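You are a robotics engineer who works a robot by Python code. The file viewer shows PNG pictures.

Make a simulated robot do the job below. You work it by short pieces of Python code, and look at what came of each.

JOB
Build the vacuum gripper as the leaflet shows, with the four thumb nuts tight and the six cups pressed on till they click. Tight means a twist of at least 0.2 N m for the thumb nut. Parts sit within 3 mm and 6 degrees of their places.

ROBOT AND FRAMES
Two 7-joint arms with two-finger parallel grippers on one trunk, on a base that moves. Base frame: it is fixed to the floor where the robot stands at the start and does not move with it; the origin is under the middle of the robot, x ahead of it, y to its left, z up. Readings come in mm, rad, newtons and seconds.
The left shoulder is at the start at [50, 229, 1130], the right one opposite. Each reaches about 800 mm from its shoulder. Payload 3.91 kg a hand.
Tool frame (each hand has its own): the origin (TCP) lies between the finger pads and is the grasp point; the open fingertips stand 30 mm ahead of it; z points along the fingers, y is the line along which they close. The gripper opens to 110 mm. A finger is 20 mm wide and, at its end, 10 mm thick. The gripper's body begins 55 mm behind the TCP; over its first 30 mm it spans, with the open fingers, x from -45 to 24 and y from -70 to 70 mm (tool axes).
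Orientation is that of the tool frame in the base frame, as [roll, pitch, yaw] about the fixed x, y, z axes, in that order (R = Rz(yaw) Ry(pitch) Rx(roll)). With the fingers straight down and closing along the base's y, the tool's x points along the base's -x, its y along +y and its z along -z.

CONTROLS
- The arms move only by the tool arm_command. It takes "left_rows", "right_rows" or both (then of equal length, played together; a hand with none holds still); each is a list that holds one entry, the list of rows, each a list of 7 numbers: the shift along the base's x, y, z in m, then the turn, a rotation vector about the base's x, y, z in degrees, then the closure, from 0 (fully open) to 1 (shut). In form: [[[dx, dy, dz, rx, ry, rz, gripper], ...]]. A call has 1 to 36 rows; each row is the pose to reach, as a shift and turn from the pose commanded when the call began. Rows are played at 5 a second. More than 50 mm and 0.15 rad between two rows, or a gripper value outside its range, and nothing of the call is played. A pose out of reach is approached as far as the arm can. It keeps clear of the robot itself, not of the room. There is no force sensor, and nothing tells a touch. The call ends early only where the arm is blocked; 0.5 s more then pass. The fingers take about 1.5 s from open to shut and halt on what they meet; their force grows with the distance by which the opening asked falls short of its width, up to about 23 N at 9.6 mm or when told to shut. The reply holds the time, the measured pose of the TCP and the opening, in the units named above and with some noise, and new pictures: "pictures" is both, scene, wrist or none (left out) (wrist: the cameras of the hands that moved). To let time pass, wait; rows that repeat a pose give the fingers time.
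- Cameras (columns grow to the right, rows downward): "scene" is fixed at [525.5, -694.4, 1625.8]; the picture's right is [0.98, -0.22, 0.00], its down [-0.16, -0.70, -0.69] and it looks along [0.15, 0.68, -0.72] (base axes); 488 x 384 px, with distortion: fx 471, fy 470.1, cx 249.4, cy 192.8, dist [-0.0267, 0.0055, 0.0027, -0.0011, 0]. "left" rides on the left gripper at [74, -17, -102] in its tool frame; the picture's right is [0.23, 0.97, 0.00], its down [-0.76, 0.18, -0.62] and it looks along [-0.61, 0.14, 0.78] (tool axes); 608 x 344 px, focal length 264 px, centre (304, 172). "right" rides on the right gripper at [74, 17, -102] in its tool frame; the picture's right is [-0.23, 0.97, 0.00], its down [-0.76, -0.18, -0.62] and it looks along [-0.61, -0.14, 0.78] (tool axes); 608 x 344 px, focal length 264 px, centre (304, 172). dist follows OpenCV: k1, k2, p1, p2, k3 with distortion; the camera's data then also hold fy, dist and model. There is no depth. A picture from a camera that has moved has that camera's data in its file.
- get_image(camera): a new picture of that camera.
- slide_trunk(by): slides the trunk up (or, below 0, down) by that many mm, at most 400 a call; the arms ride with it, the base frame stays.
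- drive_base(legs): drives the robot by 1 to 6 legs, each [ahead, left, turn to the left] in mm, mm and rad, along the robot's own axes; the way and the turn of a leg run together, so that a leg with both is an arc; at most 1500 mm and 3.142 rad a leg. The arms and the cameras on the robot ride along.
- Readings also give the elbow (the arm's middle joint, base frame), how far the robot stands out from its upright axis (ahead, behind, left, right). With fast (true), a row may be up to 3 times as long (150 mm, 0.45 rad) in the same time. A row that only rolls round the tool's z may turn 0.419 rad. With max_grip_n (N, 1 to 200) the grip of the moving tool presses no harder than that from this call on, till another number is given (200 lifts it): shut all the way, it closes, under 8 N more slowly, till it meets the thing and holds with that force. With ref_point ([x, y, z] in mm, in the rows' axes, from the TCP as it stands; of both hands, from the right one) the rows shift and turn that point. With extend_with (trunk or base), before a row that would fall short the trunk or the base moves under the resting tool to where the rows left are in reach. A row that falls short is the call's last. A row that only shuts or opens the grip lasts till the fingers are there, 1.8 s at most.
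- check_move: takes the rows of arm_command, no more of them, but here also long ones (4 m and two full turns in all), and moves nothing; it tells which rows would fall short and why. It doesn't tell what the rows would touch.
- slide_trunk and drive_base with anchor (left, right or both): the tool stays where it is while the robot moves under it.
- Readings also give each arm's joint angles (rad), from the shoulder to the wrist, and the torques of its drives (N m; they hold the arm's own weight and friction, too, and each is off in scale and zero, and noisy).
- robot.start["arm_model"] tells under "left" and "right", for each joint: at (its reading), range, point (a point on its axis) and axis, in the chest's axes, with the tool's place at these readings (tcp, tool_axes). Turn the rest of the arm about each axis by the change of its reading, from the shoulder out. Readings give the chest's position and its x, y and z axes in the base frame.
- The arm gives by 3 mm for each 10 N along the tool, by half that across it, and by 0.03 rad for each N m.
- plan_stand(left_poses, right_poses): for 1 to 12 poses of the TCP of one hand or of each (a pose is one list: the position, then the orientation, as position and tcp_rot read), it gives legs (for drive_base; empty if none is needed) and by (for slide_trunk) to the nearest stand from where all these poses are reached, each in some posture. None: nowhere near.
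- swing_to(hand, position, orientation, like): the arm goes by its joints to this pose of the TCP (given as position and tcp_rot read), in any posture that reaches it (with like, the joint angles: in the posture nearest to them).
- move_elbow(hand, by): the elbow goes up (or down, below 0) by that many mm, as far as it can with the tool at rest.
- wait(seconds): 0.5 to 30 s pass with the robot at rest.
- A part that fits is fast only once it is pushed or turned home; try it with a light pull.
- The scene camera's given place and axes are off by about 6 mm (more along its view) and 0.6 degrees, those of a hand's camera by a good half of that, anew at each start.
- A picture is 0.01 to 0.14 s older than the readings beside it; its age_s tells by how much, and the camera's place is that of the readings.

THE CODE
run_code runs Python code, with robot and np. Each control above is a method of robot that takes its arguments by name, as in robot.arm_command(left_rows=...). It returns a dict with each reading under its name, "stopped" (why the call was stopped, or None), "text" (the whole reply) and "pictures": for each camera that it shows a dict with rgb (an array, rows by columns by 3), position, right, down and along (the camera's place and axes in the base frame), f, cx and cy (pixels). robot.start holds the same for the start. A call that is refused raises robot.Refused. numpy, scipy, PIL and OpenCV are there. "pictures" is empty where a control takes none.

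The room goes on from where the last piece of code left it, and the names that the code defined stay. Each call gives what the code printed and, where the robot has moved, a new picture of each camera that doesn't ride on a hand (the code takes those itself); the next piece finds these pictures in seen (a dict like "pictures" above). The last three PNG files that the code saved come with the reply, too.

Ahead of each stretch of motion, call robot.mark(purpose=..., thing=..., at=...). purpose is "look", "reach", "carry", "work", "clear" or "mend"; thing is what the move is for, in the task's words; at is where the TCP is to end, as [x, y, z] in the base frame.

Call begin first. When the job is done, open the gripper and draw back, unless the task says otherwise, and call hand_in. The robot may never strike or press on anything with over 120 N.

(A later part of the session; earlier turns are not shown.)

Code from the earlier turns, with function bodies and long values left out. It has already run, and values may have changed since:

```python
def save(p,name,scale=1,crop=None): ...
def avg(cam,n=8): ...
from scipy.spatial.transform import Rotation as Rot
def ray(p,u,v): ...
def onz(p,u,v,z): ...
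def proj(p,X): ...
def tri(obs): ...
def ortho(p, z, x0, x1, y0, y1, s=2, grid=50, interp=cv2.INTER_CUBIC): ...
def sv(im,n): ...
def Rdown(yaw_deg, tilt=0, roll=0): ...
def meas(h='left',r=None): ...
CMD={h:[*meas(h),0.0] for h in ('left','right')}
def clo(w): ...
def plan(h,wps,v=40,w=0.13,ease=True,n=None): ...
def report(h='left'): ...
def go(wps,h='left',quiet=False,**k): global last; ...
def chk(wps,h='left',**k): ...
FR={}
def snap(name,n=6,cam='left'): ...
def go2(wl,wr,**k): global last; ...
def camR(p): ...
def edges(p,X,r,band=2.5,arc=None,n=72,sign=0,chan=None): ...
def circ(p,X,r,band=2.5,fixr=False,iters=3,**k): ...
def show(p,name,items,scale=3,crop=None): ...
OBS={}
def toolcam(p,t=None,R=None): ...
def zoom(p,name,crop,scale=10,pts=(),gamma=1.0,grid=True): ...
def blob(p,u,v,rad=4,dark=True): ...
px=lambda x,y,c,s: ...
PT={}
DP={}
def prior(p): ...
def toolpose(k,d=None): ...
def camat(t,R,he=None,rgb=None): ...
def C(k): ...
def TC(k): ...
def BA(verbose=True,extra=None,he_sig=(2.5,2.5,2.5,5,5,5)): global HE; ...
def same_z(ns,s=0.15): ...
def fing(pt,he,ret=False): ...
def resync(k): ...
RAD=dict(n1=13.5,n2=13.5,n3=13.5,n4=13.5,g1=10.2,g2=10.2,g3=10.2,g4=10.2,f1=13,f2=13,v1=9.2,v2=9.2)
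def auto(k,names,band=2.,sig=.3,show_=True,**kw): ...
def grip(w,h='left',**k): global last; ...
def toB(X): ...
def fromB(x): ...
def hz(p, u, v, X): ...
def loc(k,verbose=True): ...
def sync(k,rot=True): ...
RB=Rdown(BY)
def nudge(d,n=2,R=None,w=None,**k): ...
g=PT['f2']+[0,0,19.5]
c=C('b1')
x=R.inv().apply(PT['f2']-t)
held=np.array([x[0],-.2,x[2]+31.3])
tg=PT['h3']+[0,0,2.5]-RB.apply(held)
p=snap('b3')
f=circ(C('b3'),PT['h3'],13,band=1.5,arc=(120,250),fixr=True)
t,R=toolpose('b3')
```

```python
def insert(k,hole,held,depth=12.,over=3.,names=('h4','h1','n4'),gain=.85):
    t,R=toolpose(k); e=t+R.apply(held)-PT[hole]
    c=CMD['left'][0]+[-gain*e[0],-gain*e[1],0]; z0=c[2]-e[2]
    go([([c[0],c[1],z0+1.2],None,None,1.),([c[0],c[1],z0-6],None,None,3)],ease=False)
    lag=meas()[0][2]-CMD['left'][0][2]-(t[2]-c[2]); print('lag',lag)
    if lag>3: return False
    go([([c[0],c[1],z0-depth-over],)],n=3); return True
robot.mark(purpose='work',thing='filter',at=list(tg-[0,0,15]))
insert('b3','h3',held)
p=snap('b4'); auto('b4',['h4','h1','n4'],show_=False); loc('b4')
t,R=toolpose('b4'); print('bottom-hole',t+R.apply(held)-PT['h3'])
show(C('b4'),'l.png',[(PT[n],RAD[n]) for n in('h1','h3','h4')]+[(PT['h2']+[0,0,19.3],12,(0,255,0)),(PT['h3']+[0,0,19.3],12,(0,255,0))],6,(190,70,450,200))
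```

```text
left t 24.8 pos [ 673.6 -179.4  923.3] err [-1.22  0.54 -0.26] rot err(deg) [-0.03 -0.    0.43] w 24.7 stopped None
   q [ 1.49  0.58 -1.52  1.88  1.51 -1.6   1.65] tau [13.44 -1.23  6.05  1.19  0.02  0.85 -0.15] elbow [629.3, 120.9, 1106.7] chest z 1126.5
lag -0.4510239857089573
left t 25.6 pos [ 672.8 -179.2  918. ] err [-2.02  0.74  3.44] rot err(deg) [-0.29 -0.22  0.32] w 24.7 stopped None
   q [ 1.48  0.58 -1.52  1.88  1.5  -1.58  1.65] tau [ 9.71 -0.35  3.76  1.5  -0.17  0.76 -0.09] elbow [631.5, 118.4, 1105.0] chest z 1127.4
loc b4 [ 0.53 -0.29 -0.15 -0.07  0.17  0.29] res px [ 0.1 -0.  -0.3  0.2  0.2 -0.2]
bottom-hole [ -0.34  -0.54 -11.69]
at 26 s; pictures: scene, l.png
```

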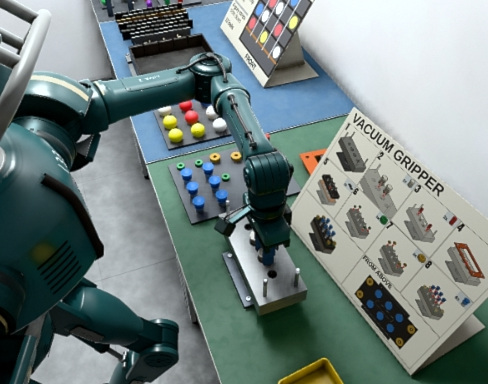

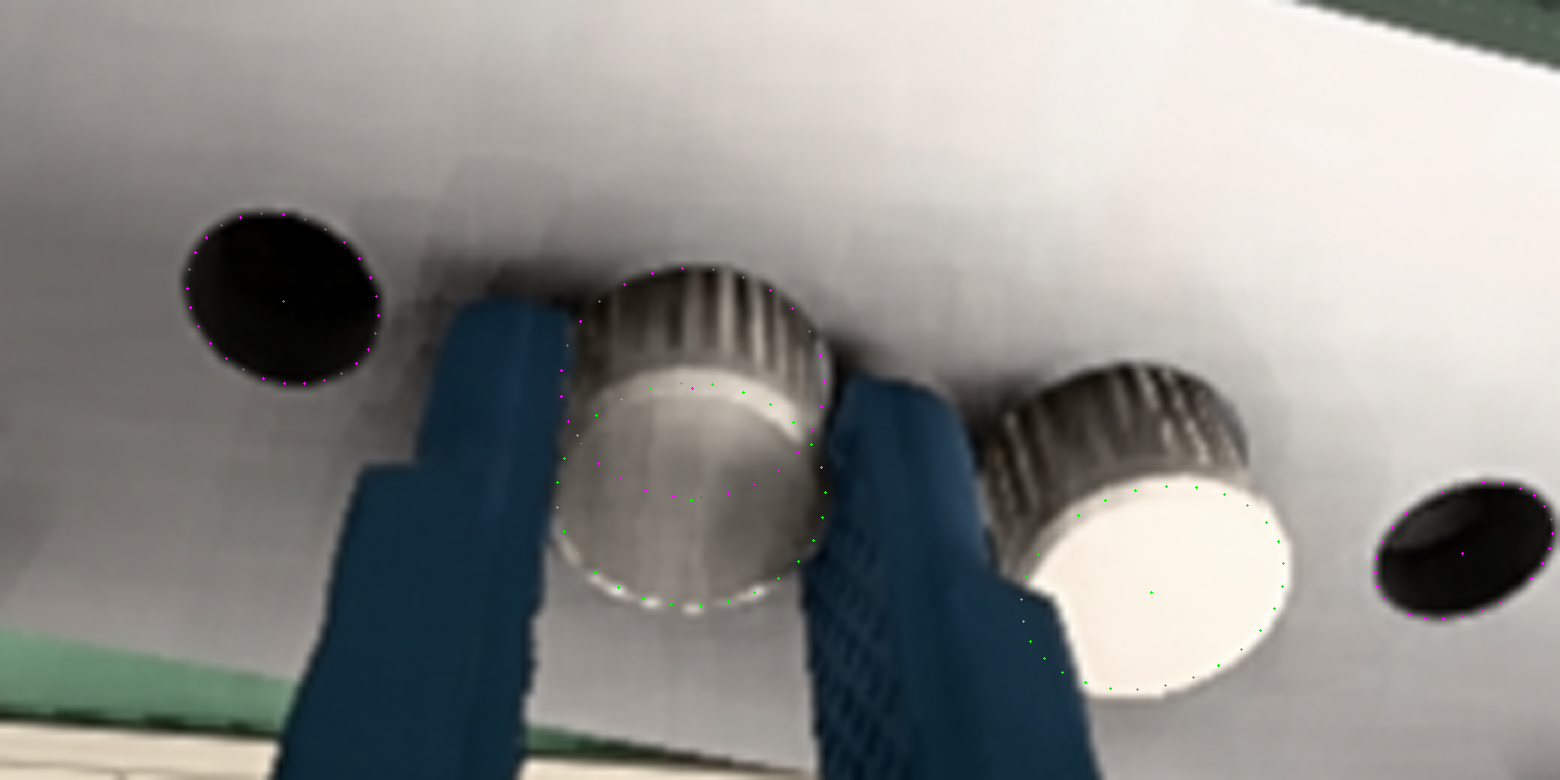

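```python
CMD['left'][0]=CMD['left'][0]+[-.8,.5,0]; CMD['left'][1]=Rot.from_rotvec(np.radians([-.2,-.03,.37]))*CMD['left'][1]
robot.mark(purpose='clear',thing='filter',at=[674,-179,975])
go([(CMD['left'][0]+[0,0,3.5],None,33)],n=3)
wps=[([674,-179,950],None,None,25),([690,-130,985],RB),([810,205,1010],Rdown(-35,22),38)]
rr=chk(wps)
if 'every row' in rr['text']:
    robot.mark(purpose='reach',thing='valve',at=list(PT['v2']+[0,0,19]))
    go(wps); p=snap('c1'); save(p,'l.png',2.5)
```

```text
left t 26.7 pos [ 673.7 -180.7  917.9] err [-0.32 -1.26 -0.16] rot err(deg) [ 0.   -0.06 -0.05] w 32.9 stopped None
   q [ 1.48  0.58 -1.52  1.87  1.5  -1.59  1.65] tau [13.29  0.27  5.64  1.59 -0.02  0.18 -0.09] elbow [632.7, 117.6, 1104.7] chest z 1126.6
14 rows: every row is in reach
left t 30.1 pos [ 810.6  205.4 1008.2] err [ 0.6  0.4 -1.8] rot err(deg) [-0.01 -0.35  0.09] w 37.4 stopped None
   q [ 1.5   1.43 -1.32  1.5   1.67 -1.38 -0.33] tau [ 8.76  0.86  5.99  1.62 -0.02  0.51 -0.06] elbow [460.9, 307.3, 1131.6] chest z 1131.2
at 30 s; pictures: scene, l.png
```

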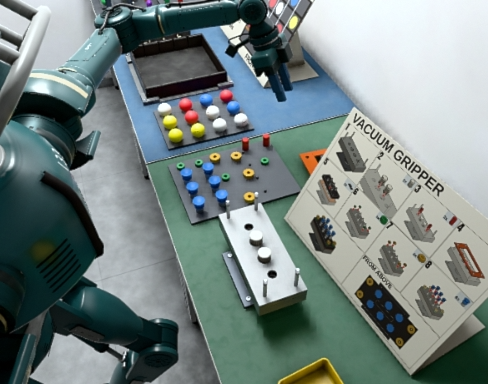

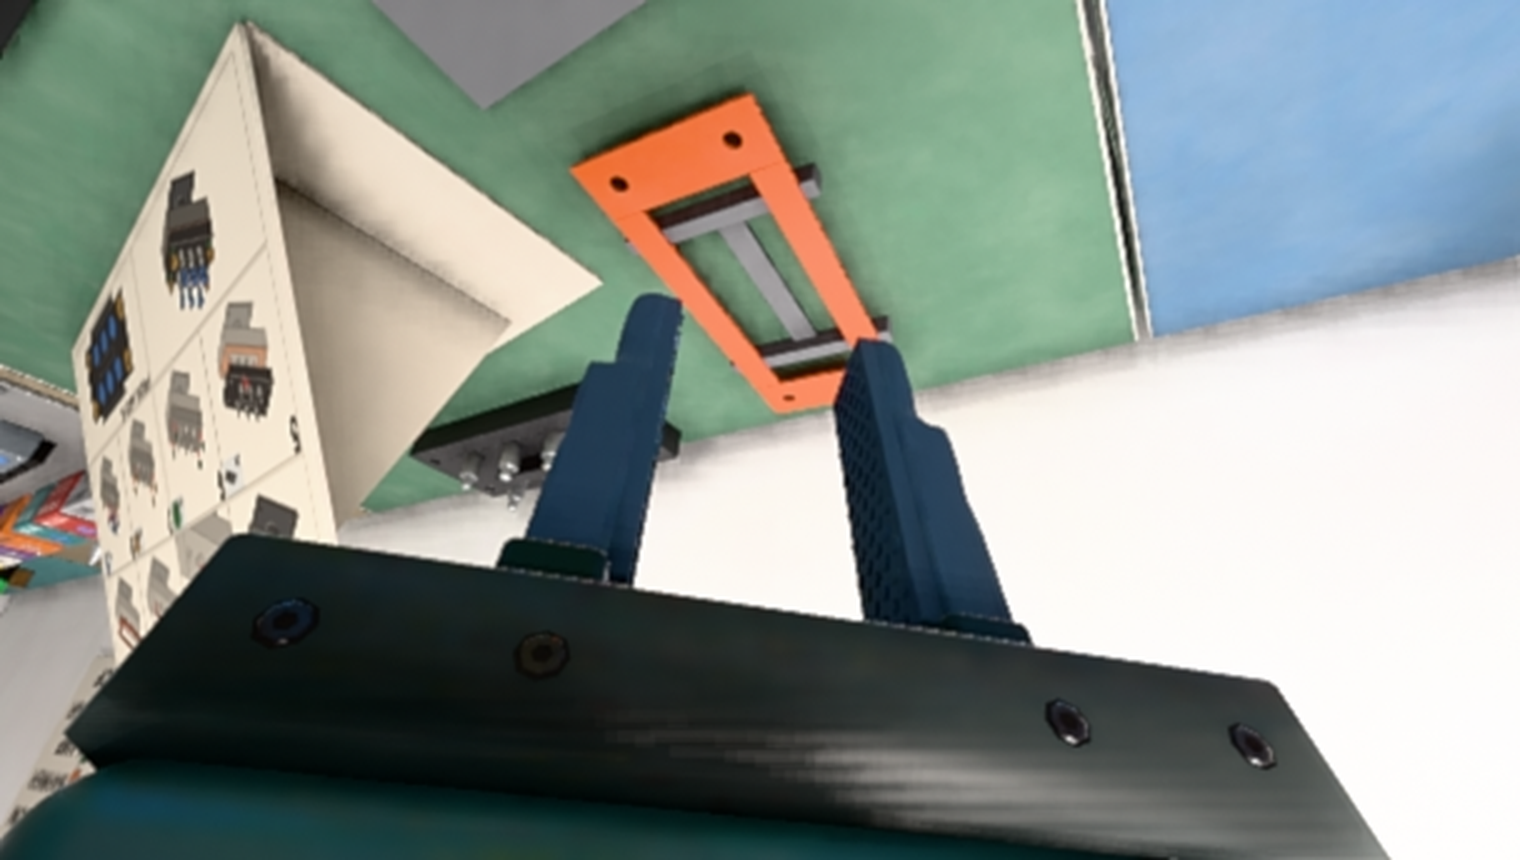

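```python
p=FR['c1']
OBS['c1','gh1']=(blob(p,619/2.5,183/2.5,5),.3);OBS['c1','gh2']=(blob(p,732/2.5,140/2.5,5),.3);OBS['c1','gh3']=(blob(p,789/2.5,398/2.5,3),.4)
OBS['b1','gh2']=(blob(FR['b1'],324,225,6),.3)
OBS['c1','tc2']=(np.array([193.5,43.]),.6)
BA()
zoom(p,'l.png',(150,140,290,215),11,gamma=.6)
zoom(p,'l2.png',(215,25,375,175),9)
```

```text
HE [ 3.59 -1.12  4.31  0.77 -3.09 -0.92] sd [0.63 0.28 1.15 1.35 1.53 1.13] cost 37.0 dof 168
L0 [-0.05 -0.13  0.13 -0.38 -0.33 -0.07] rms 0.2 []
L1 [ 0.01 -0.01  0.18  0.02 -0.3  -0.16] rms 0.13 []
a1 [ 0.   -0.23 -0.08 -0.15  0.31  0.29] rms 0.13 []
a2 [-0.18 -0.02 -0.01  0.02 -0.24  0.59] rms 0.18 []
a4 [-0.27  0.34 -0.06 -0.11  0.31  0.28] rms 0.09 []
a5 [-0.23 -0.16  0.17  0.27  0.06 -0.11] rms 0.05 []
a6 [0.09 0.36 0.03 0.43 0.01 0.05] rms 0.05 []
a7 [-0.04 -0.08 -0.55 -0.06 -0.05 -0.62] rms 0.07 []
a8 [-0.23 -0.24  0.15  0.18 -0.   -0.15] rms 0.04 []
a9 [-0.3   0.38  0.14  0.3   0.03 -0.14] rms 0.04 []
b1 [ 0.23 -0.05 -0.16  0.08 -0.07 -0.55] rms 0.08 []
b3 [ 0.45 -0.01  0.01 -0.23 -0.11  0.08] rms 0.05 []
b4 [ 0.38 -0.15  0.02 -0.48  0.12  0.48] rms 0.11 []
c1 [ 0.14 -0.01  0.04 -0.01 -0.1   0.12] rms 0.05 []
g2 [597.   189.13 818.66] [0.74 0.65 1.25] 2
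n1 [639.89 196.15 822.55] [0.72 0.56 1.19] 2
n2 [693.94 189.04 822.55] [0.68 0.5  1.19] 6
n3 [710.83 119.93 822.53] [0.65 0.41 1.19] 5
g4 [761.79 159.03 818.61] [0.7  0.51 1.25] 6
n4 [695.05  40.82 822.55] [0.62 0.37 1.18] 10
f1 [760.3   73.11 840.84] [0.72 0.39 1.34] 3
f2 [796.45 100.95 840.83] [0.79 0.44 1.32] 5
v1 [725.77 222.92 840.93] [0.7  0.62 1.23] 6
v2 [782.14 225.72 840.95] [0.76 0.65 1.24] 4
gh1 [875.82  85.78 816.9 ] [0.75 0.44 1.3 ] 3
gh2 [872.03 147.7  816.81] [0.76 0.47 1.28] 4
gh3 [1075.15   97.73  816.88] [1.5  0.81 1.33] 2
tc2 [826.67  43.61 806.99] [0.92 0.59 1.71] 3
p1 [738.65  59.5  813.05] [0.88 0.47 2.14] 3
p2 [731.26 109.05 813.05] [0.85 0.8  2.14] 3
p3 [723.34 158.57 813.05] [0.83 1.21 2.13] 3
p4 [716.07 208.75 813.05] [0.85 1.43 2.14] 2
h4 [ 680.05 -218.72  879.98] [0.63 0.37 1.23] 9
h3 [ 674.36 -179.03  879.98] [0.62 0.32 1.23] 7
h2 [ 668.08 -135.41  879.97] [0.64 0.38 1.23] 2
h1 [662.32 -95.6  879.98] [0.61 0.37 1.22] 9
at 30 s; pictures: l.png, l2.png
```

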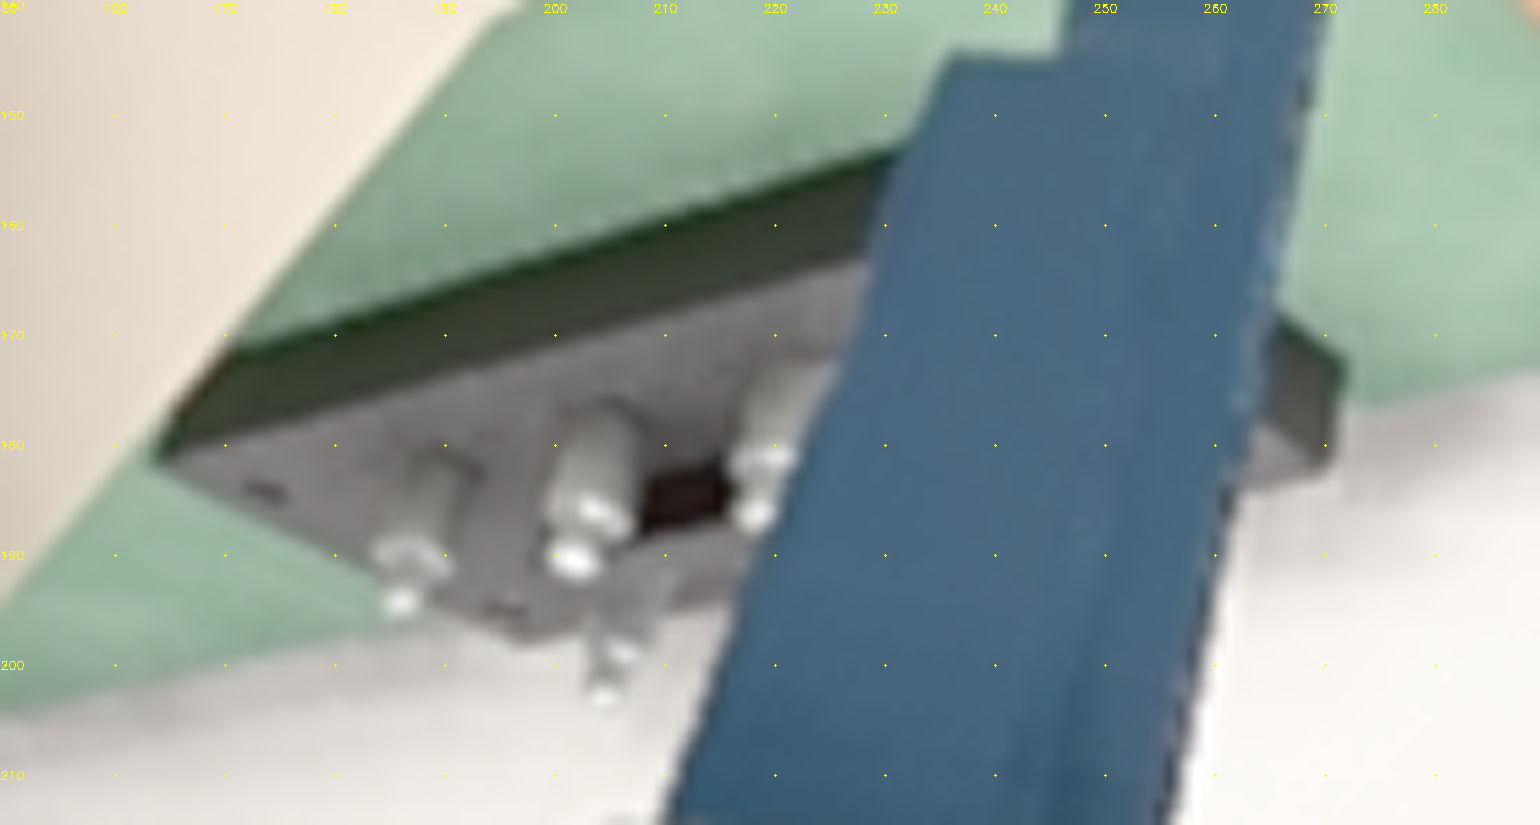

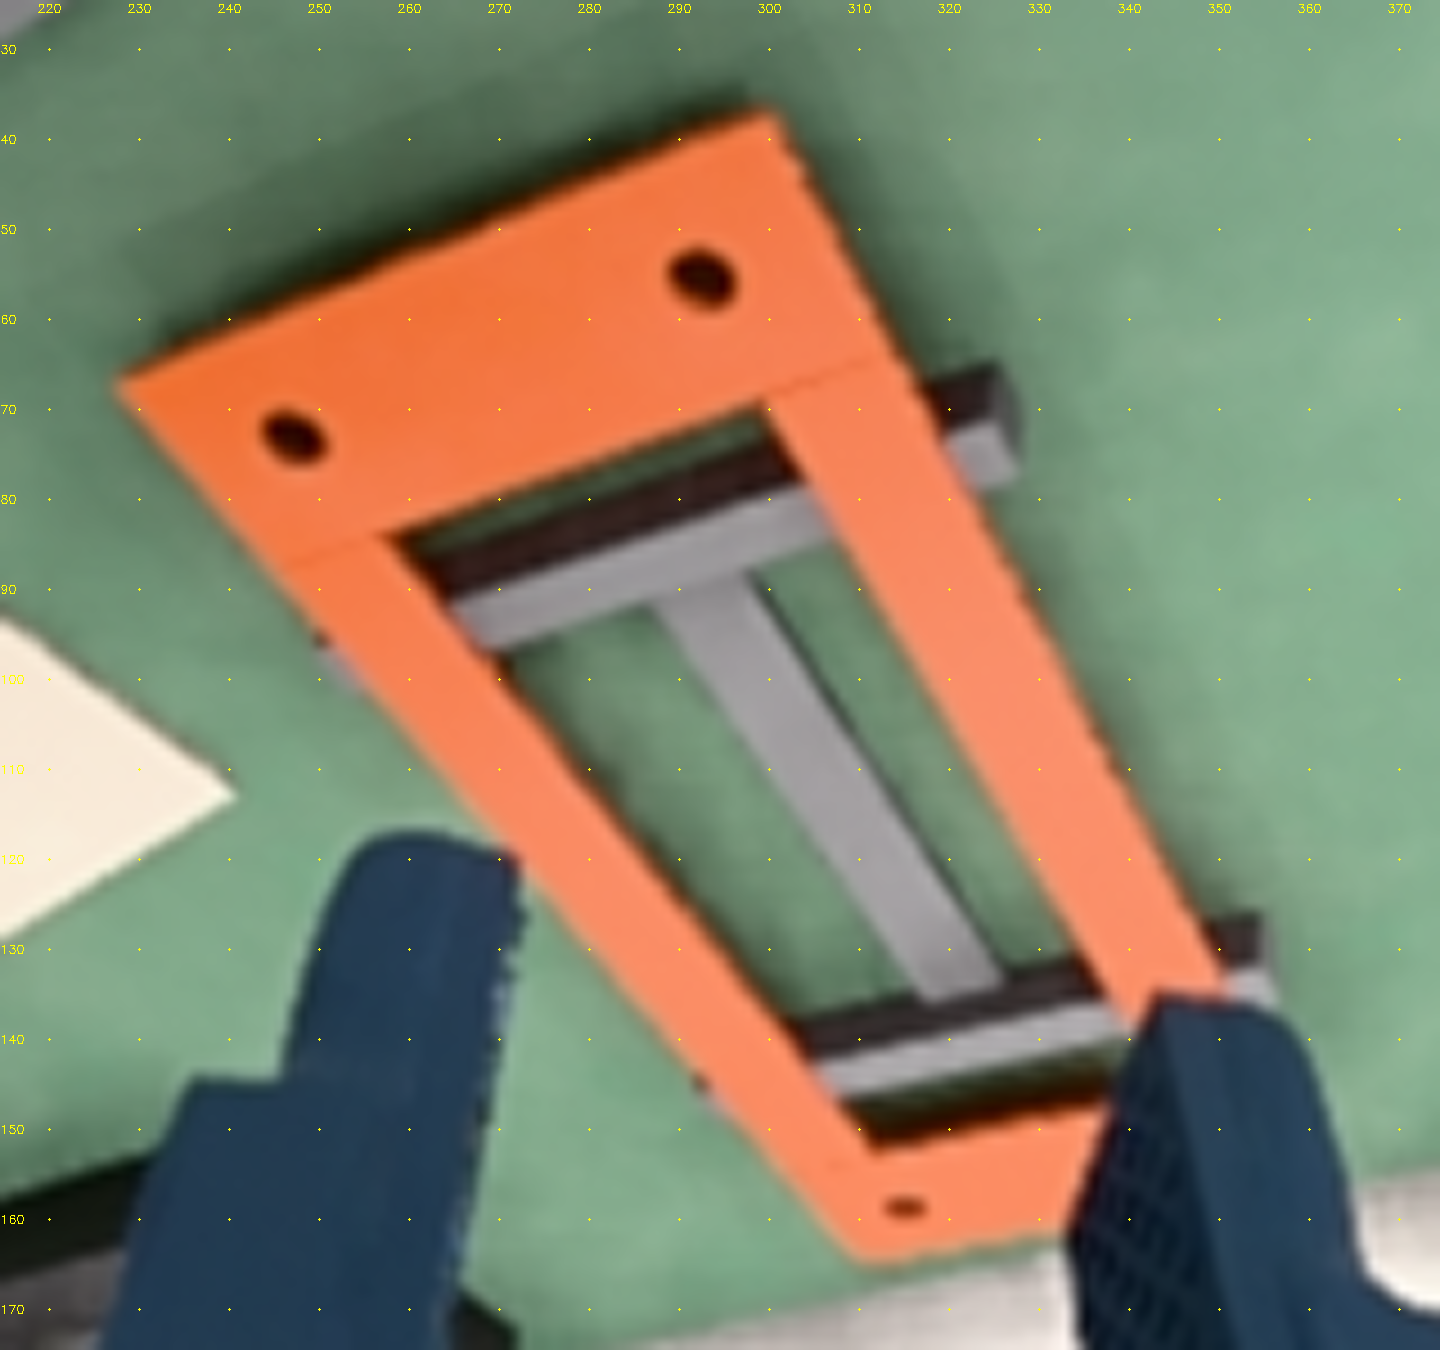

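```python
c=C('c1')
print('leaflet foot corner',tri([(c,240.8,112.8),(C('L1'),319.8,175)]))
print('leaflet bl',tri([(c,96.5,8.5),(C('L1'),290.5,78),(C('a1'),184,50.5),(C('a2'),131.5,60.5)]))
for zt in (803,805):
  print('cover bottom corner',onz(c,272,172.3,zt),onz(c,231,153.3,zt),onz(c,170.5,171.5,zt))
  X=onz(c,272,172.3,zt); print('top',hz(c,270.8,181.5,X))
for z in (824,827,830): print(z,[onz(c,u,v,z) for u,v in[(163.7,181.2),(197.5,198.2),(270.8,181.5),(173.3,184.2),(195.3,195)]])
print('wall',[onz(c,u,v,804) for u,v in[(150,204),(275,176.5),(368,155),(454,136.5)]])
print('gasket',[onz(c,u,v,816.9) for u,v in[(227.2,67.3),(300.7,36.8),(310,165),(257.3,84),(299,69.3),(311.5,152.5)]])
print('gasket thickness',hz(c,311,148.7,onz(c,311.5,152.5,816.9)))
```

```text
leaflet foot corner (array([944.87,  25.5 , 803.46]), [array([0.1, 0.2]), array([-0. , -0.1])])
leaflet bl (array([761.17, -29.3 , 803.91]), [array([-0.3, -0.4]), array([-0.1, -0.2]), array([-0.3,  0.2]), array([0.6, 0.9])])
cover bottom corner [1121.34  -17.71  803.  ] [1035.42  -59.94  803.  ] [1060.16 -244.79  803.  ]
top (np.float64(824.75), np.float64(0.67))
cover bottom corner [1118.25  -15.67  805.  ] [1032.98  -57.59  805.  ] [1057.53 -241.05  805.  ]
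top (np.float64(826.58), np.float64(0.66))
824 [array([1063.59, -259.74,  824.  ]), array([1159.79, -249.37,  824.  ]), array([1122.96,  -17.97,  824.  ]), array([1081.15, -249.02,  824.  ]), array([1142.34, -240.39,  824.  ])]
827 [array([1059.27, -253.46,  827.  ]), array([1154.28, -243.22,  827.  ]), array([1117.91,  -14.66,  827.  ]), array([1076.61, -242.88,  827.  ]), array([1137.04, -234.35,  827.  ])]
830 [array([1054.94, -247.19,  830.  ]), array([1148.78, -237.07,  830.  ]), array([1112.85,  -11.35,  830.  ]), array([1072.07, -236.73,  830.  ]), array([1131.75, -228.31,  830.  ])]
wall [array([1199.82, -478.57,  804.  ]), array([1137.91,  -19.27,  804.  ]), array([1107.18,  184.9 ,  804.  ]), array([1090.73,  318.5 ,  804.  ])]
gasket [array([860.85,  67.49, 816.9 ]), array([854.84, 164.86, 816.9 ]), array([1093.11,   80.75,  816.9 ]), array([894.26,  88.55, 816.9 ]), array([890.92, 147.12, 816.9 ]), array([1055.21,   98.54,  816.9 ])]
gasket thickness (np.float64(809.14), np.float64(1.42))
at 30 s; pictures: none, as the robot has not moved
```

```python
BC=np.mean([PT[n] for n in('h1','h2','h3','h4')],0); d=PT['h1']-PT['h4']; BY=np.degrees(np.arctan2(-d[0],d[1])); RB=Rdown(BY); print(BC,BY)
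g=PT['v2']+[0,0,19]
go([(g+[0,0,45],Rdown(-30)),(g+[0,0,12],None,None,25),(g,None,None,10)])
p=snap('c2'); o=auto('c2',['v2','g4','v1','n2','n3']); loc('c2')
t,R=toolpose('c2'); print(R.inv().apply(PT['v2']-t)); show(C('c2'),'l.png',[(PT[n],RAD[n]) for n in ['v2','g4','v1','n2','n3']],2.5)
```

```text
[ 671.21 -157.19  879.98] 8.193454087766083
left t 32.1 pos [782.3 225.3 858.8] err [ 0.16 -0.42 -1.15] rot err(deg) [-0.28 -0.3  -0.29] w 37.4 stopped None
   q [ 1.32  1.3  -1.52  1.38  1.54 -1.37 -0.24] tau [ 9.32  2.74  6.11  1.13 -0.02  0.18 -0.12] elbow [494.3, 288.7, 1106.6] chest z 1130.9
v2 d [ 1.19 -0.64] r 9.05 mad 0.12 72 
g4 d [ 1.05 -0.11] r 10.06 mad 0.09 72 
v1 d [ 0.63 -0.45] r 9.14 mad 0.11 72 
n2 d [1.49 0.15] r 12.64 mad 0.08 20 REJECTED
n3 d [0.76 0.17] r 13.14 mad 0.1 72 
loc c2 [-0.78  0.41  0.1  -1.27  1.05 -0.23] res px [ 0.2 -0.8 -0.4 -0.4  0.3  0.3 -0.3  0.3]
[ 0.41 -0.01 17.8 ]
at 32 s; pictures: scene, l.png
```

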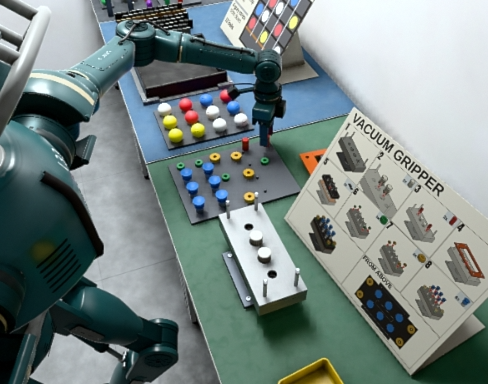

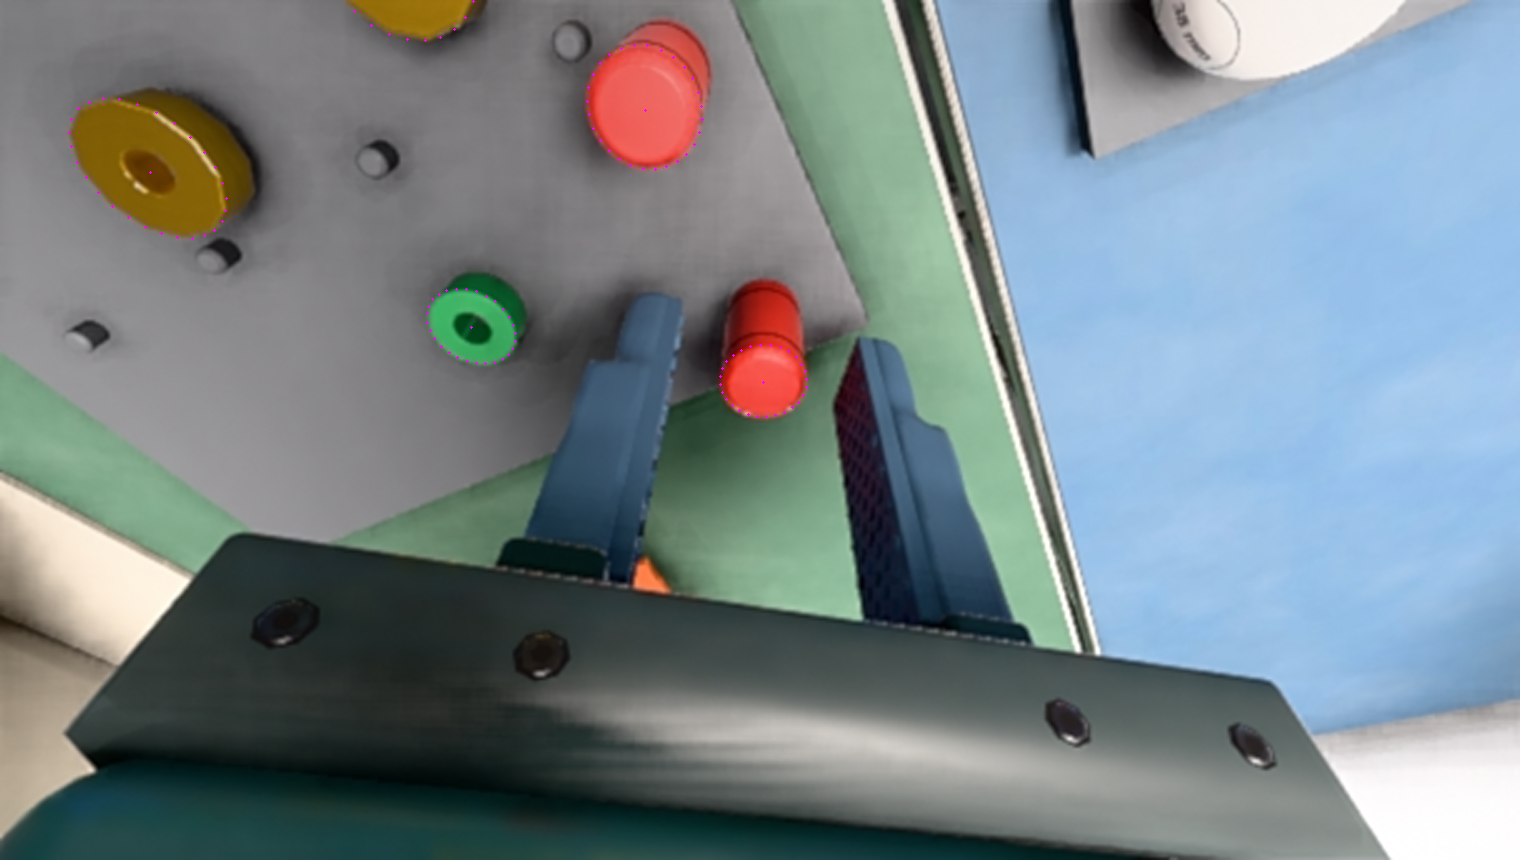

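```python
OBS['c2','p1']=(px(82,339,(0,0),2.5),.5);OBS['c2','p2']=(px(213,261,(0,0),2.5),.5);OBS['c2','p3']=(px(373,161,(0,0),2.5),.5);OBS['c2','p4']=(px(570,43,(0,0),2.5),.5)
BA(False)
t,R=toolpose('c2'); x=R.inv().apply(PT['v2']-t); print(x,PT['v2'],PT['h4'])
grip(0); snap('c3')
held=np.array([x[0],0,x[2]+31.3])
tg=PT['h4']+[0,0,3]-RB.apply(held)
CMD['left'][1]=Rot.from_rotvec(np.radians([-.1,-.2,0]))*CMD['left'][1]
robot.mark(purpose='carry',thing='valve',at=list(tg))
go([(g+[0,0,35],None,None,25),([745,90,985],Rdown(-15)),([700,-130,998],RB),(tg+[0,0,50],),(tg+[0,0,15],None,None,25),(tg,None,None,8)])
p=snap('c4'); save(p,'l2.png',2.5)
t,R=toolpose('c4')
show(C('c4'),'l.png',[(PT[n],RAD[n]) for n in('h1','h4')]+[(t+R.apply(held-[0,0,31.3]),8.5,(0,255,0)),(t+R.apply(held),8.5,(0,255,0))],10,(260,90,350,180))
```

```text
HE [ 3.72 -1.03  4.51  1.35 -4.04 -0.42] sd [0.56 0.27 1.13 1.13 1.36 1.01] cost 48.3 dof 184
[ 0.54 -0.15 17.29] [782.31 225.24 841.15] [ 680.09 -218.79  879.8 ]
left t 32.9 pos [782.2 225.8 858.8] err [ 0.06  0.08 -1.15] rot err(deg) [-0.28 -0.3  -0.29] w 16.5 stopped None
   q [ 1.32  1.3  -1.52  1.38  1.54 -1.37 -0.24] tau [10.1   3.4   5.71  1.22 -0.05  0.23 -0.16] elbow [493.0, 291.8, 1112.0] chest z 1130.9
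left t 37.0 pos [ 681.9 -218.7  930.9] err [ 1.27  0.01 -0.48] rot err(deg) [ 0.11  0.3  -0.31] w 16.5 stopped None
   q [ 1.51  0.45 -1.52  1.75  1.52 -1.6   1.64] tau [14.13  0.65  6.07  1.78 -0.02  0.25 -0.17] elbow [645.1, 78.2, 1110.7] chest z 1129.5
at 37 s; pictures: scene, l2.png, l.png
```

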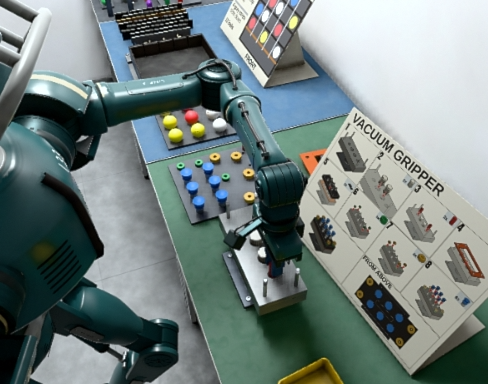

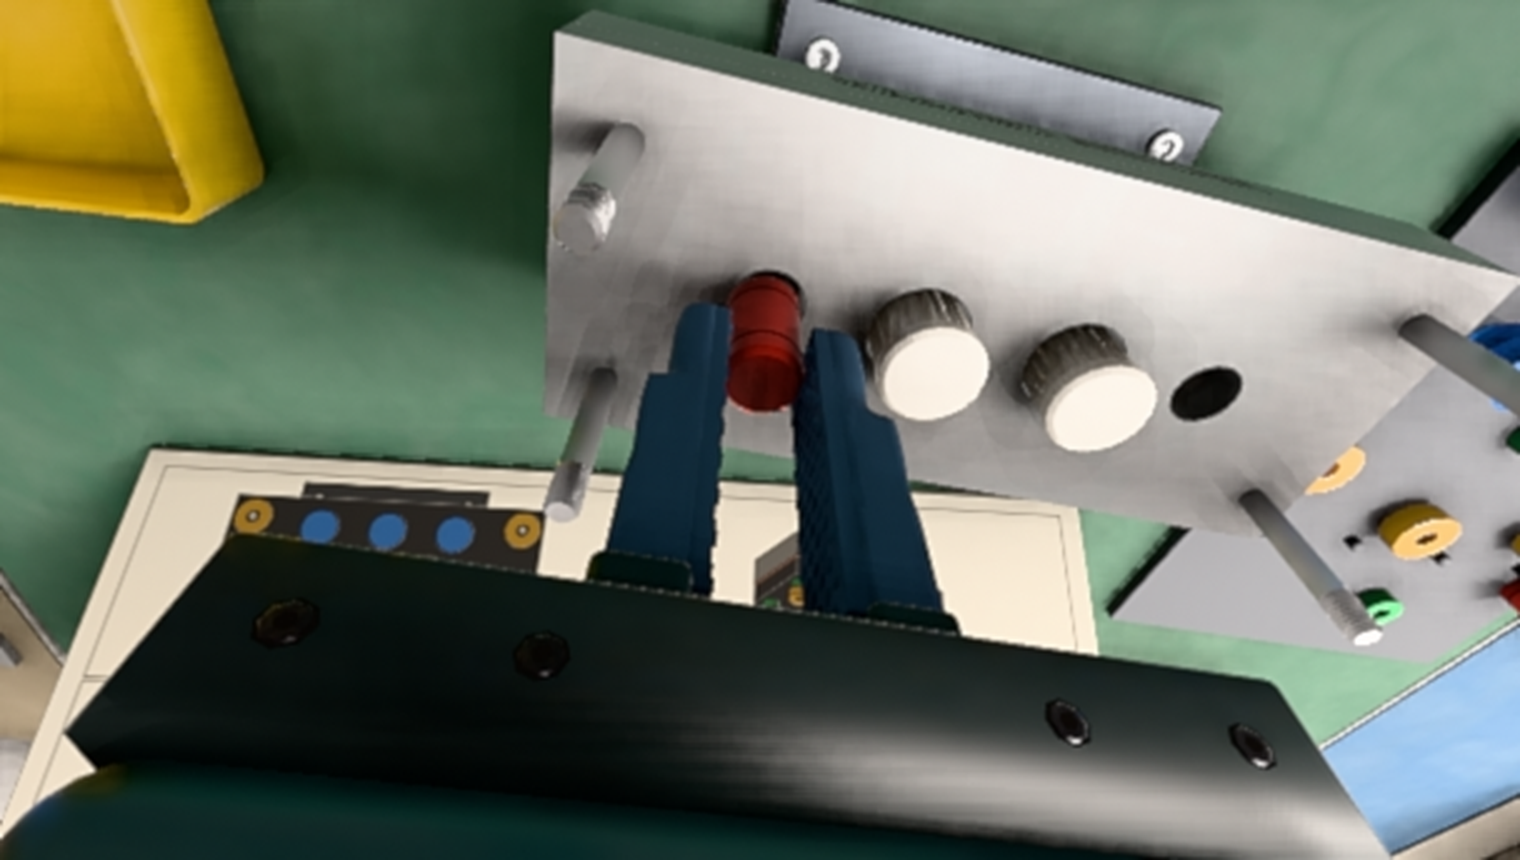

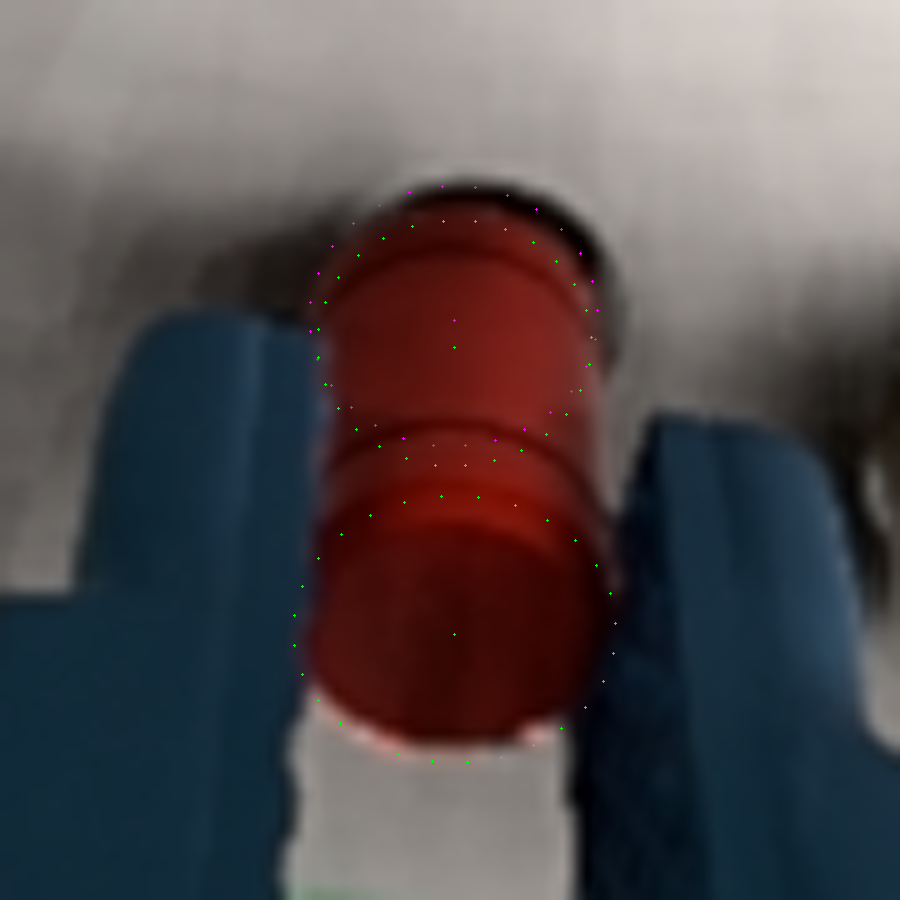

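```python
auto('c4',['h1','n3'])
f=circ(C('c4'),PT['h4'],9.1,band=1.3,arc=(100,200),fixr=True,sign=1); print(f['X']-PT['h4'],f['mad']); OBS['c4','h4']=(f['uv'],.4)
for k,pts in dict(a4=[('sc1',540,26),('sc2',839,102)],c4=[('sc1',823,56),('sc2',1165,146)]).items():
    for n,u,v in pts:
        f=circ(C(k),onz(C(k),u/2.5,v/2.5,814),6,band=2,sign=-1); print(k,n,f['X'],f['r'],f['mad']); OBS[k,n]=(f['uv'],.3); RAD[n]=f['r']
BA(False); print(PT['sc1'],PT['sc2'],DP['c4'])
def sil(k,X,r,arc,chan=(1,-1,0),sign=-1):
    E=edges(TC(k),X,r,2.5,arc=arc,n=15,sign=sign,chan=chan); return (np.hypot(E[:,0]-X[0],E[:,1]-X[1])-r)
for k in('c2','c3','c4'): print(k,np.median(sil(k,[.54,0,48.6],8.5,(-35,15))),np.median(sil(k,[.54,0,17.3],8.5,(145,195))))
```

```text
h1 d [-0.48  0.65] r 8.99 mad 0.1 72 
n3 d [-0.64  0.52] r 13.71 mad 0.23 72 
[-0.6   1.27  0.  ] 0.045501359389802265
a4 sc1 [ 633.12 -218.49  814.  ] 5.012718079421635 0.1637384035947883
a4 sc2 [ 617.47 -108.46  814.  ] 4.685932998652565 0.09686060477938163
c4 sc1 [ 632.77 -218.54  814.  ] 4.508371046400621 0.1017398216923655
c4 sc2 [ 616.95 -109.03  814.  ] 4.534904907763734 0.18834068436952656
HE [ 3.65 -1.02  4.55  1.08 -3.94 -0.04] sd [0.56 0.26 1.13 1.07 1.36 0.96] cost 54.5 dof 192
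[ 633.48 -218.83  811.86] [ 617.65 -107.97  811.66] [ 0.35 -0.65  0.12 -0.06 -0.28 -0.19]
c2 0.049999999999988276 0.49999999999998757
c3 0.599999999999989 -0.2500000000000071
c4 0.8999999999999897 -0.20000000000000995
at 37 s; pictures: none, as the robot has not moved
```

```python
held=np.array([1.25,0,48.6]); t,R=toolpose('c4'); print('bottom-hole',t+R.apply(held)-PT['h4'])
robot.mark(purpose='work',thing='valve',at=list(tg-[0,0,15]))
insert('c4','h4',held)
p=snap('c5'); auto('c5',['h1','sc1','sc2'],show_=False); loc('c5')
t,R=toolpose('c5'); print('bottom-hole',t+R.apply(held)-PT['h4'])
show(C('c5'),'l.png',[(PT[n],RAD[n]) for n in('h1','h4')]+[(t+R.apply(held-[0,0,31.3]),8.5,(0,255,0))],10,(260,90,350,180))
```

```text
bottom-hole [ 0.52 -0.73  2.03]
left t 38.3 pos [ 680.1 -218.5  923.1] err [-0.09 -0.41 -0.25] rot err(deg) [ 0.07  0.18 -0.31] w 16.5 stopped None
   q [ 1.5   0.45 -1.53  1.76  1.51 -1.59  1.65] tau [13.26 -0.35  5.87  1.59  0.2   0.1  -0.21] elbow [640.4, 77.6, 1110.2] chest z 1129.5
lag 0.4290060961106974
left t 39.1 pos [ 681.1 -219.7  917.7] err [ 0.91 -1.61  3.35] rot err(deg) [ 0.07  0.18 -0.31] w 16.5 stopped None
   q [ 1.49  0.45 -1.53  1.75  1.5  -1.58  1.64] tau [11.1   0.15  3.88  1.31  0.02  0.61 -0.04] elbow [641.3, 78.2, 1105.0] chest z 1129.6
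loc c5 [ 0.05  0.73 -0.15  0.26 -0.23 -0.47] res px [ 0.  -0.2  0.2 -0.  -0.1  0.3]
bottom-hole [ -0.55  -0.33 -11.36]
at 39 s; pictures: scene, l.png
```

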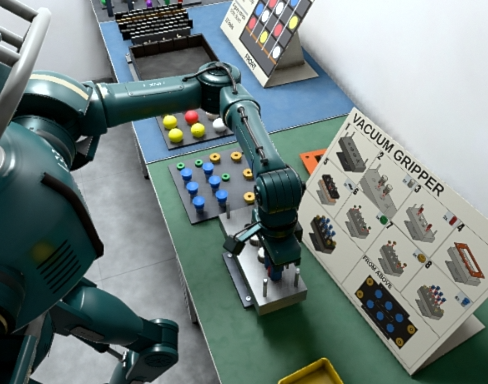

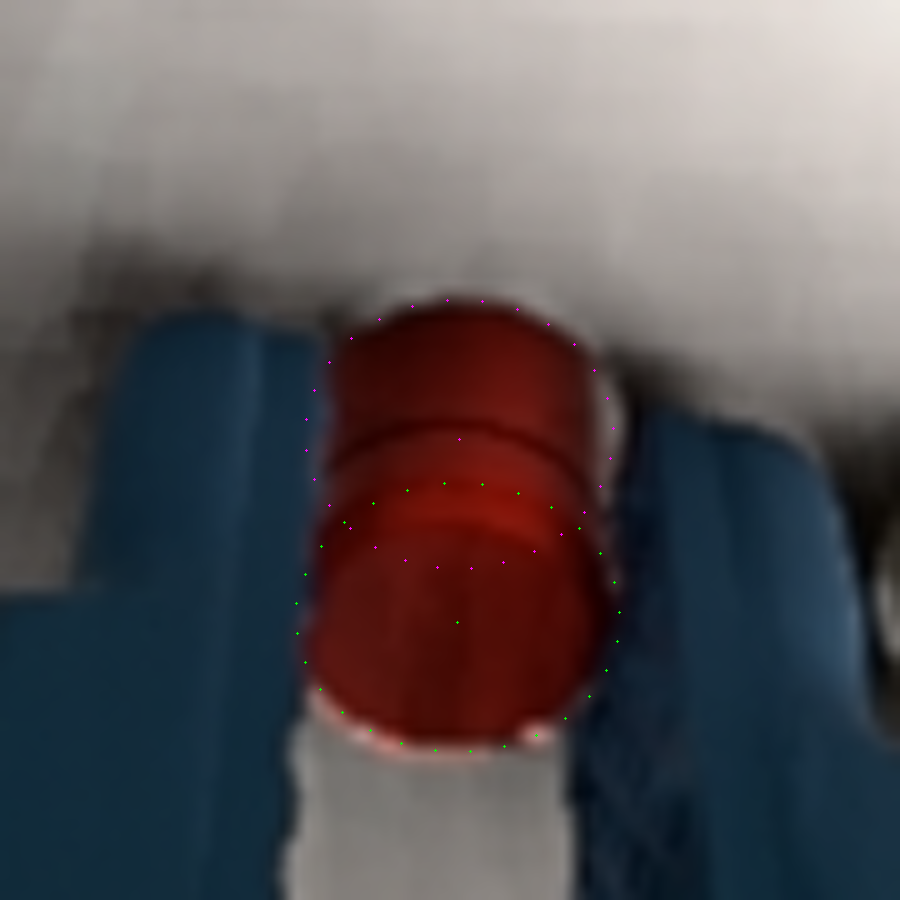

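```python
CMD['left'][0]=CMD['left'][0]+[.5,-.4,0]; CMD['left'][1]=Rot.from_rotvec(np.radians([.07,.18,-.3]))*CMD['left'][1]
robot.mark(purpose='clear',thing='valve',at=[680,-219,975])
go([(CMD['left'][0]+[0,0,3.5],None,25)],n=3)
g=PT['v1']+[0,0,18.5]
robot.mark(purpose='reach',thing='valve',at=list(g))
go([([680.5,-219,950],None,None,25),([682,-170,980],RB),([705,0,980],None,36),(g+[0,-10,60],),(g+[0,0,15],None,None,25),(g,None,None,10)])
p=snap('d1'); o=auto('d1',['v1','g4','n2','n3','n1']); loc('d1')
t,R=toolpose('d1'); print(R.inv().apply(PT['v1']-t)); show(C('d1'),'l.png',[(PT[n],RAD[n]) for n in ['g4','v1','n2','n3','n1']],2.5)
```

```text
left t 40.2 pos [ 681.  -219.2  917.9] err [ 0.31 -0.71  0.05] rot err(deg) [ 0.2  -0.2  -0.01] w 24.8 stopped None
   q [ 1.49  0.45 -1.53  1.76  1.5  -1.58  1.65] tau [14.1  -0.34  6.07  1.59 -0.03  0.24 -0.08] elbow [644.2, 79.2, 1104.7] chest z 1129.5
left t 44.1 pos [725.8 222.1 857.8] err [-0.19 -0.43 -1.77] rot err(deg) [-0.05 -0.3   0.09] w 36.3 stopped None
   q [ 1.26  1.48 -1.49  1.65  1.52 -1.34  0.53] tau [ 7.22  4.46  5.65  1.29 -0.01  0.31 -0.09] elbow [448.4, 313.4, 1115.3] chest z 1128.6
v1 d [-0.44  0.63] r 8.65 mad 0.11 72 
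g4 d [0.09 0.85] r 10.09 mad 0.11 72 
n2 d [-0.24  0.99] r 13.02 mad 0.1 72 
n3 d [-0.19  1.14] r 13.21 mad 0.09 70 
n1 not seen
loc d1 [ 0.05 -0.86  0.38 -0.1   0.48 -0.11] res px [ 0.1  0.3  0.3 -0.5 -0.3  0.1 -0.2 -0.1]
[ 0.2   0.73 17.87]
at 44 s; pictures: scene, l.png
```

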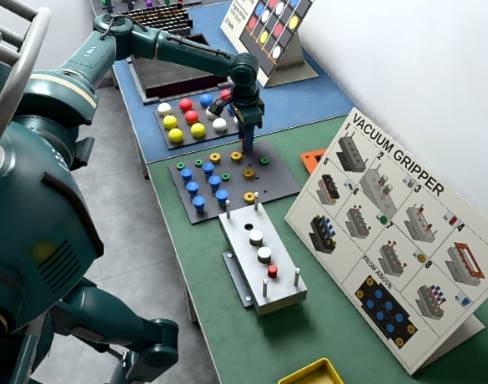

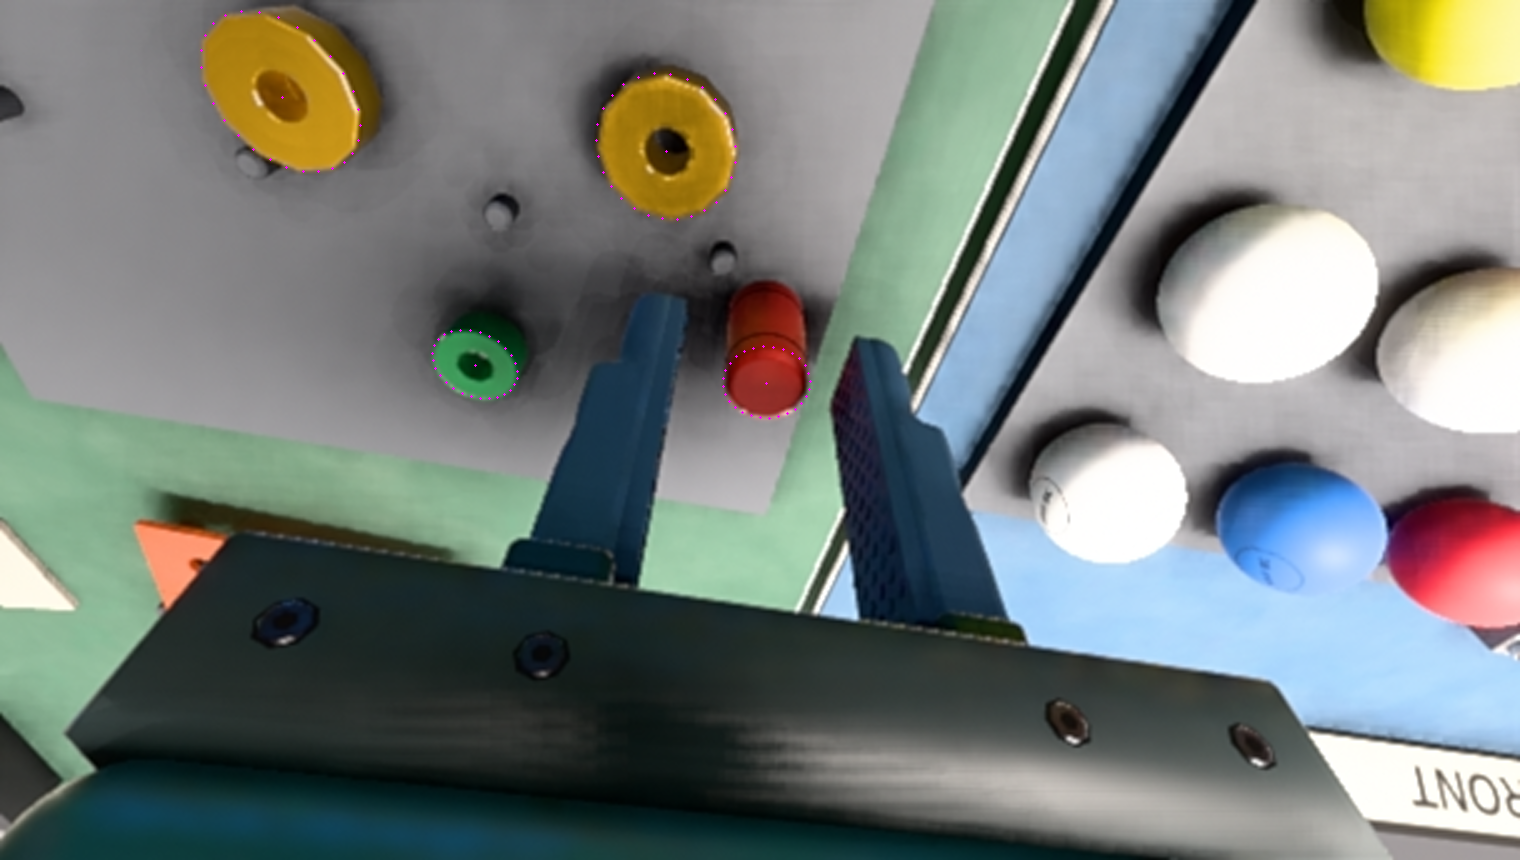

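```python
t,R=toolpose('d1'); x=R.inv().apply(PT['v1']-t)
grip(0); snap('d2')
def valve_x(k): 
    a=np.median(sil(k,[.54,0,48.6],8.5,(-35,15))); b=np.median(sil(k,[.54,0,17.3],8.5,(145,195))); print(k,a,b); return .54+(a-.05)
print(valve_x('d1')); held=np.array([valve_x('d2')+.2,0,x[2]+31.3]); print(held)
tg=PT['h1']+[0,0,3]-RB.apply(held)
CMD['left'][0]=CMD['left'][0]+[0,-.7,-.8]; CMD['left'][1]=Rot.from_rotvec(np.radians([0,-.2,0]))*CMD['left'][1]
robot.mark(purpose='carry',thing='valve',at=list(tg))
go([(g+[0,0,35],None,None,25),([700,100,985],),([668,-50,998],RB),(tg+[0,0,50],),(tg+[0,0,15],None,None,25),(tg,None,None,8)])
p=snap('d3'); save(p,'l2.png',2.5)
auto('d3',['sc1','sc2','n4','n3','g3','g4'])
f=circ(C('d3'),PT['h1'],9.1,band=1.3,arc=(150,230),fixr=True,sign=1); print(f['X']-PT['h1'],f['mad'])
loc('d3'); print(valve_x('d3'))
t,R=toolpose('d3'); print('bottom-hole',t+R.apply(held)-PT['h1'])
show(C('d3'),'l.png',[(PT[n],RAD[n]) for n in('h1',)]+[(t+R.apply(held-[0,0,31.3]),8.5,(0,255,0)),(t+R.apply(held),8.5,(0,255,0))],10,(260,90,350,180))
```

```text
left t 44.9 pos [725.6 222.2 857.7] err [-0.39 -0.33 -1.87] rot err(deg) [ 0.01 -0.29  0.09] w 16.7 stopped None
   q [ 1.26  1.48 -1.49  1.65  1.52 -1.34  0.53] tau [ 7.85  3.23  5.92  0.63 -0.03  0.18 -0.17] elbow [448.4, 313.4, 1115.3] chest z 1128.6
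d1 -0.2500000000000071 0.54999999999999
0.23999999999999294
d2 -0.20000000000000817 0.3999999999999879
[ 0.49  0.   49.17]
left t 48.6 pos [662.6 -96.6 932. ] err [-0.18 -1.02 -0.2 ] rot err(deg) [-0.21  0.43  0.09] w 16.6 stopped None
   q [ 1.49  0.86 -1.49  2.06  1.53 -1.61  1.55] tau [11.6   0.57  5.49  1.39 -0.1   0.32 -0.12] elbow [593.8, 198.8, 1110.7] chest z 1128.4
sc1 not seen
sc2 d [-0.78 -0.51] r 4.53 mad 0.13 72 
n4 d [-0.87 -0.87] r 13.57 mad 0.14 72 
n3 d [-1.21 -1.03] r 13.61 mad 0.21 72 
g3 d [-1.07 -1.41] r 10.11 mad 0.22 72 
g4 d [-1.22 -1.08] r 10.28 mad 0.17 72 
[-0.75 -0.52  0.  ] 0.04926744714784444
loc d3 [ 0.65  0.37  0.41  0.64 -0.23 -0.44] res px [-0.   0.1  0.1 -0.1 -0.1  0.1  0.1  0.2 -0.1 -0. ]
d3 0.3999999999999897 0.14999999999999147
0.8899999999999897
bottom-hole [ 0.53 -0.13  2.87]
at 49 s; pictures: scene, l2.png, l.png
```

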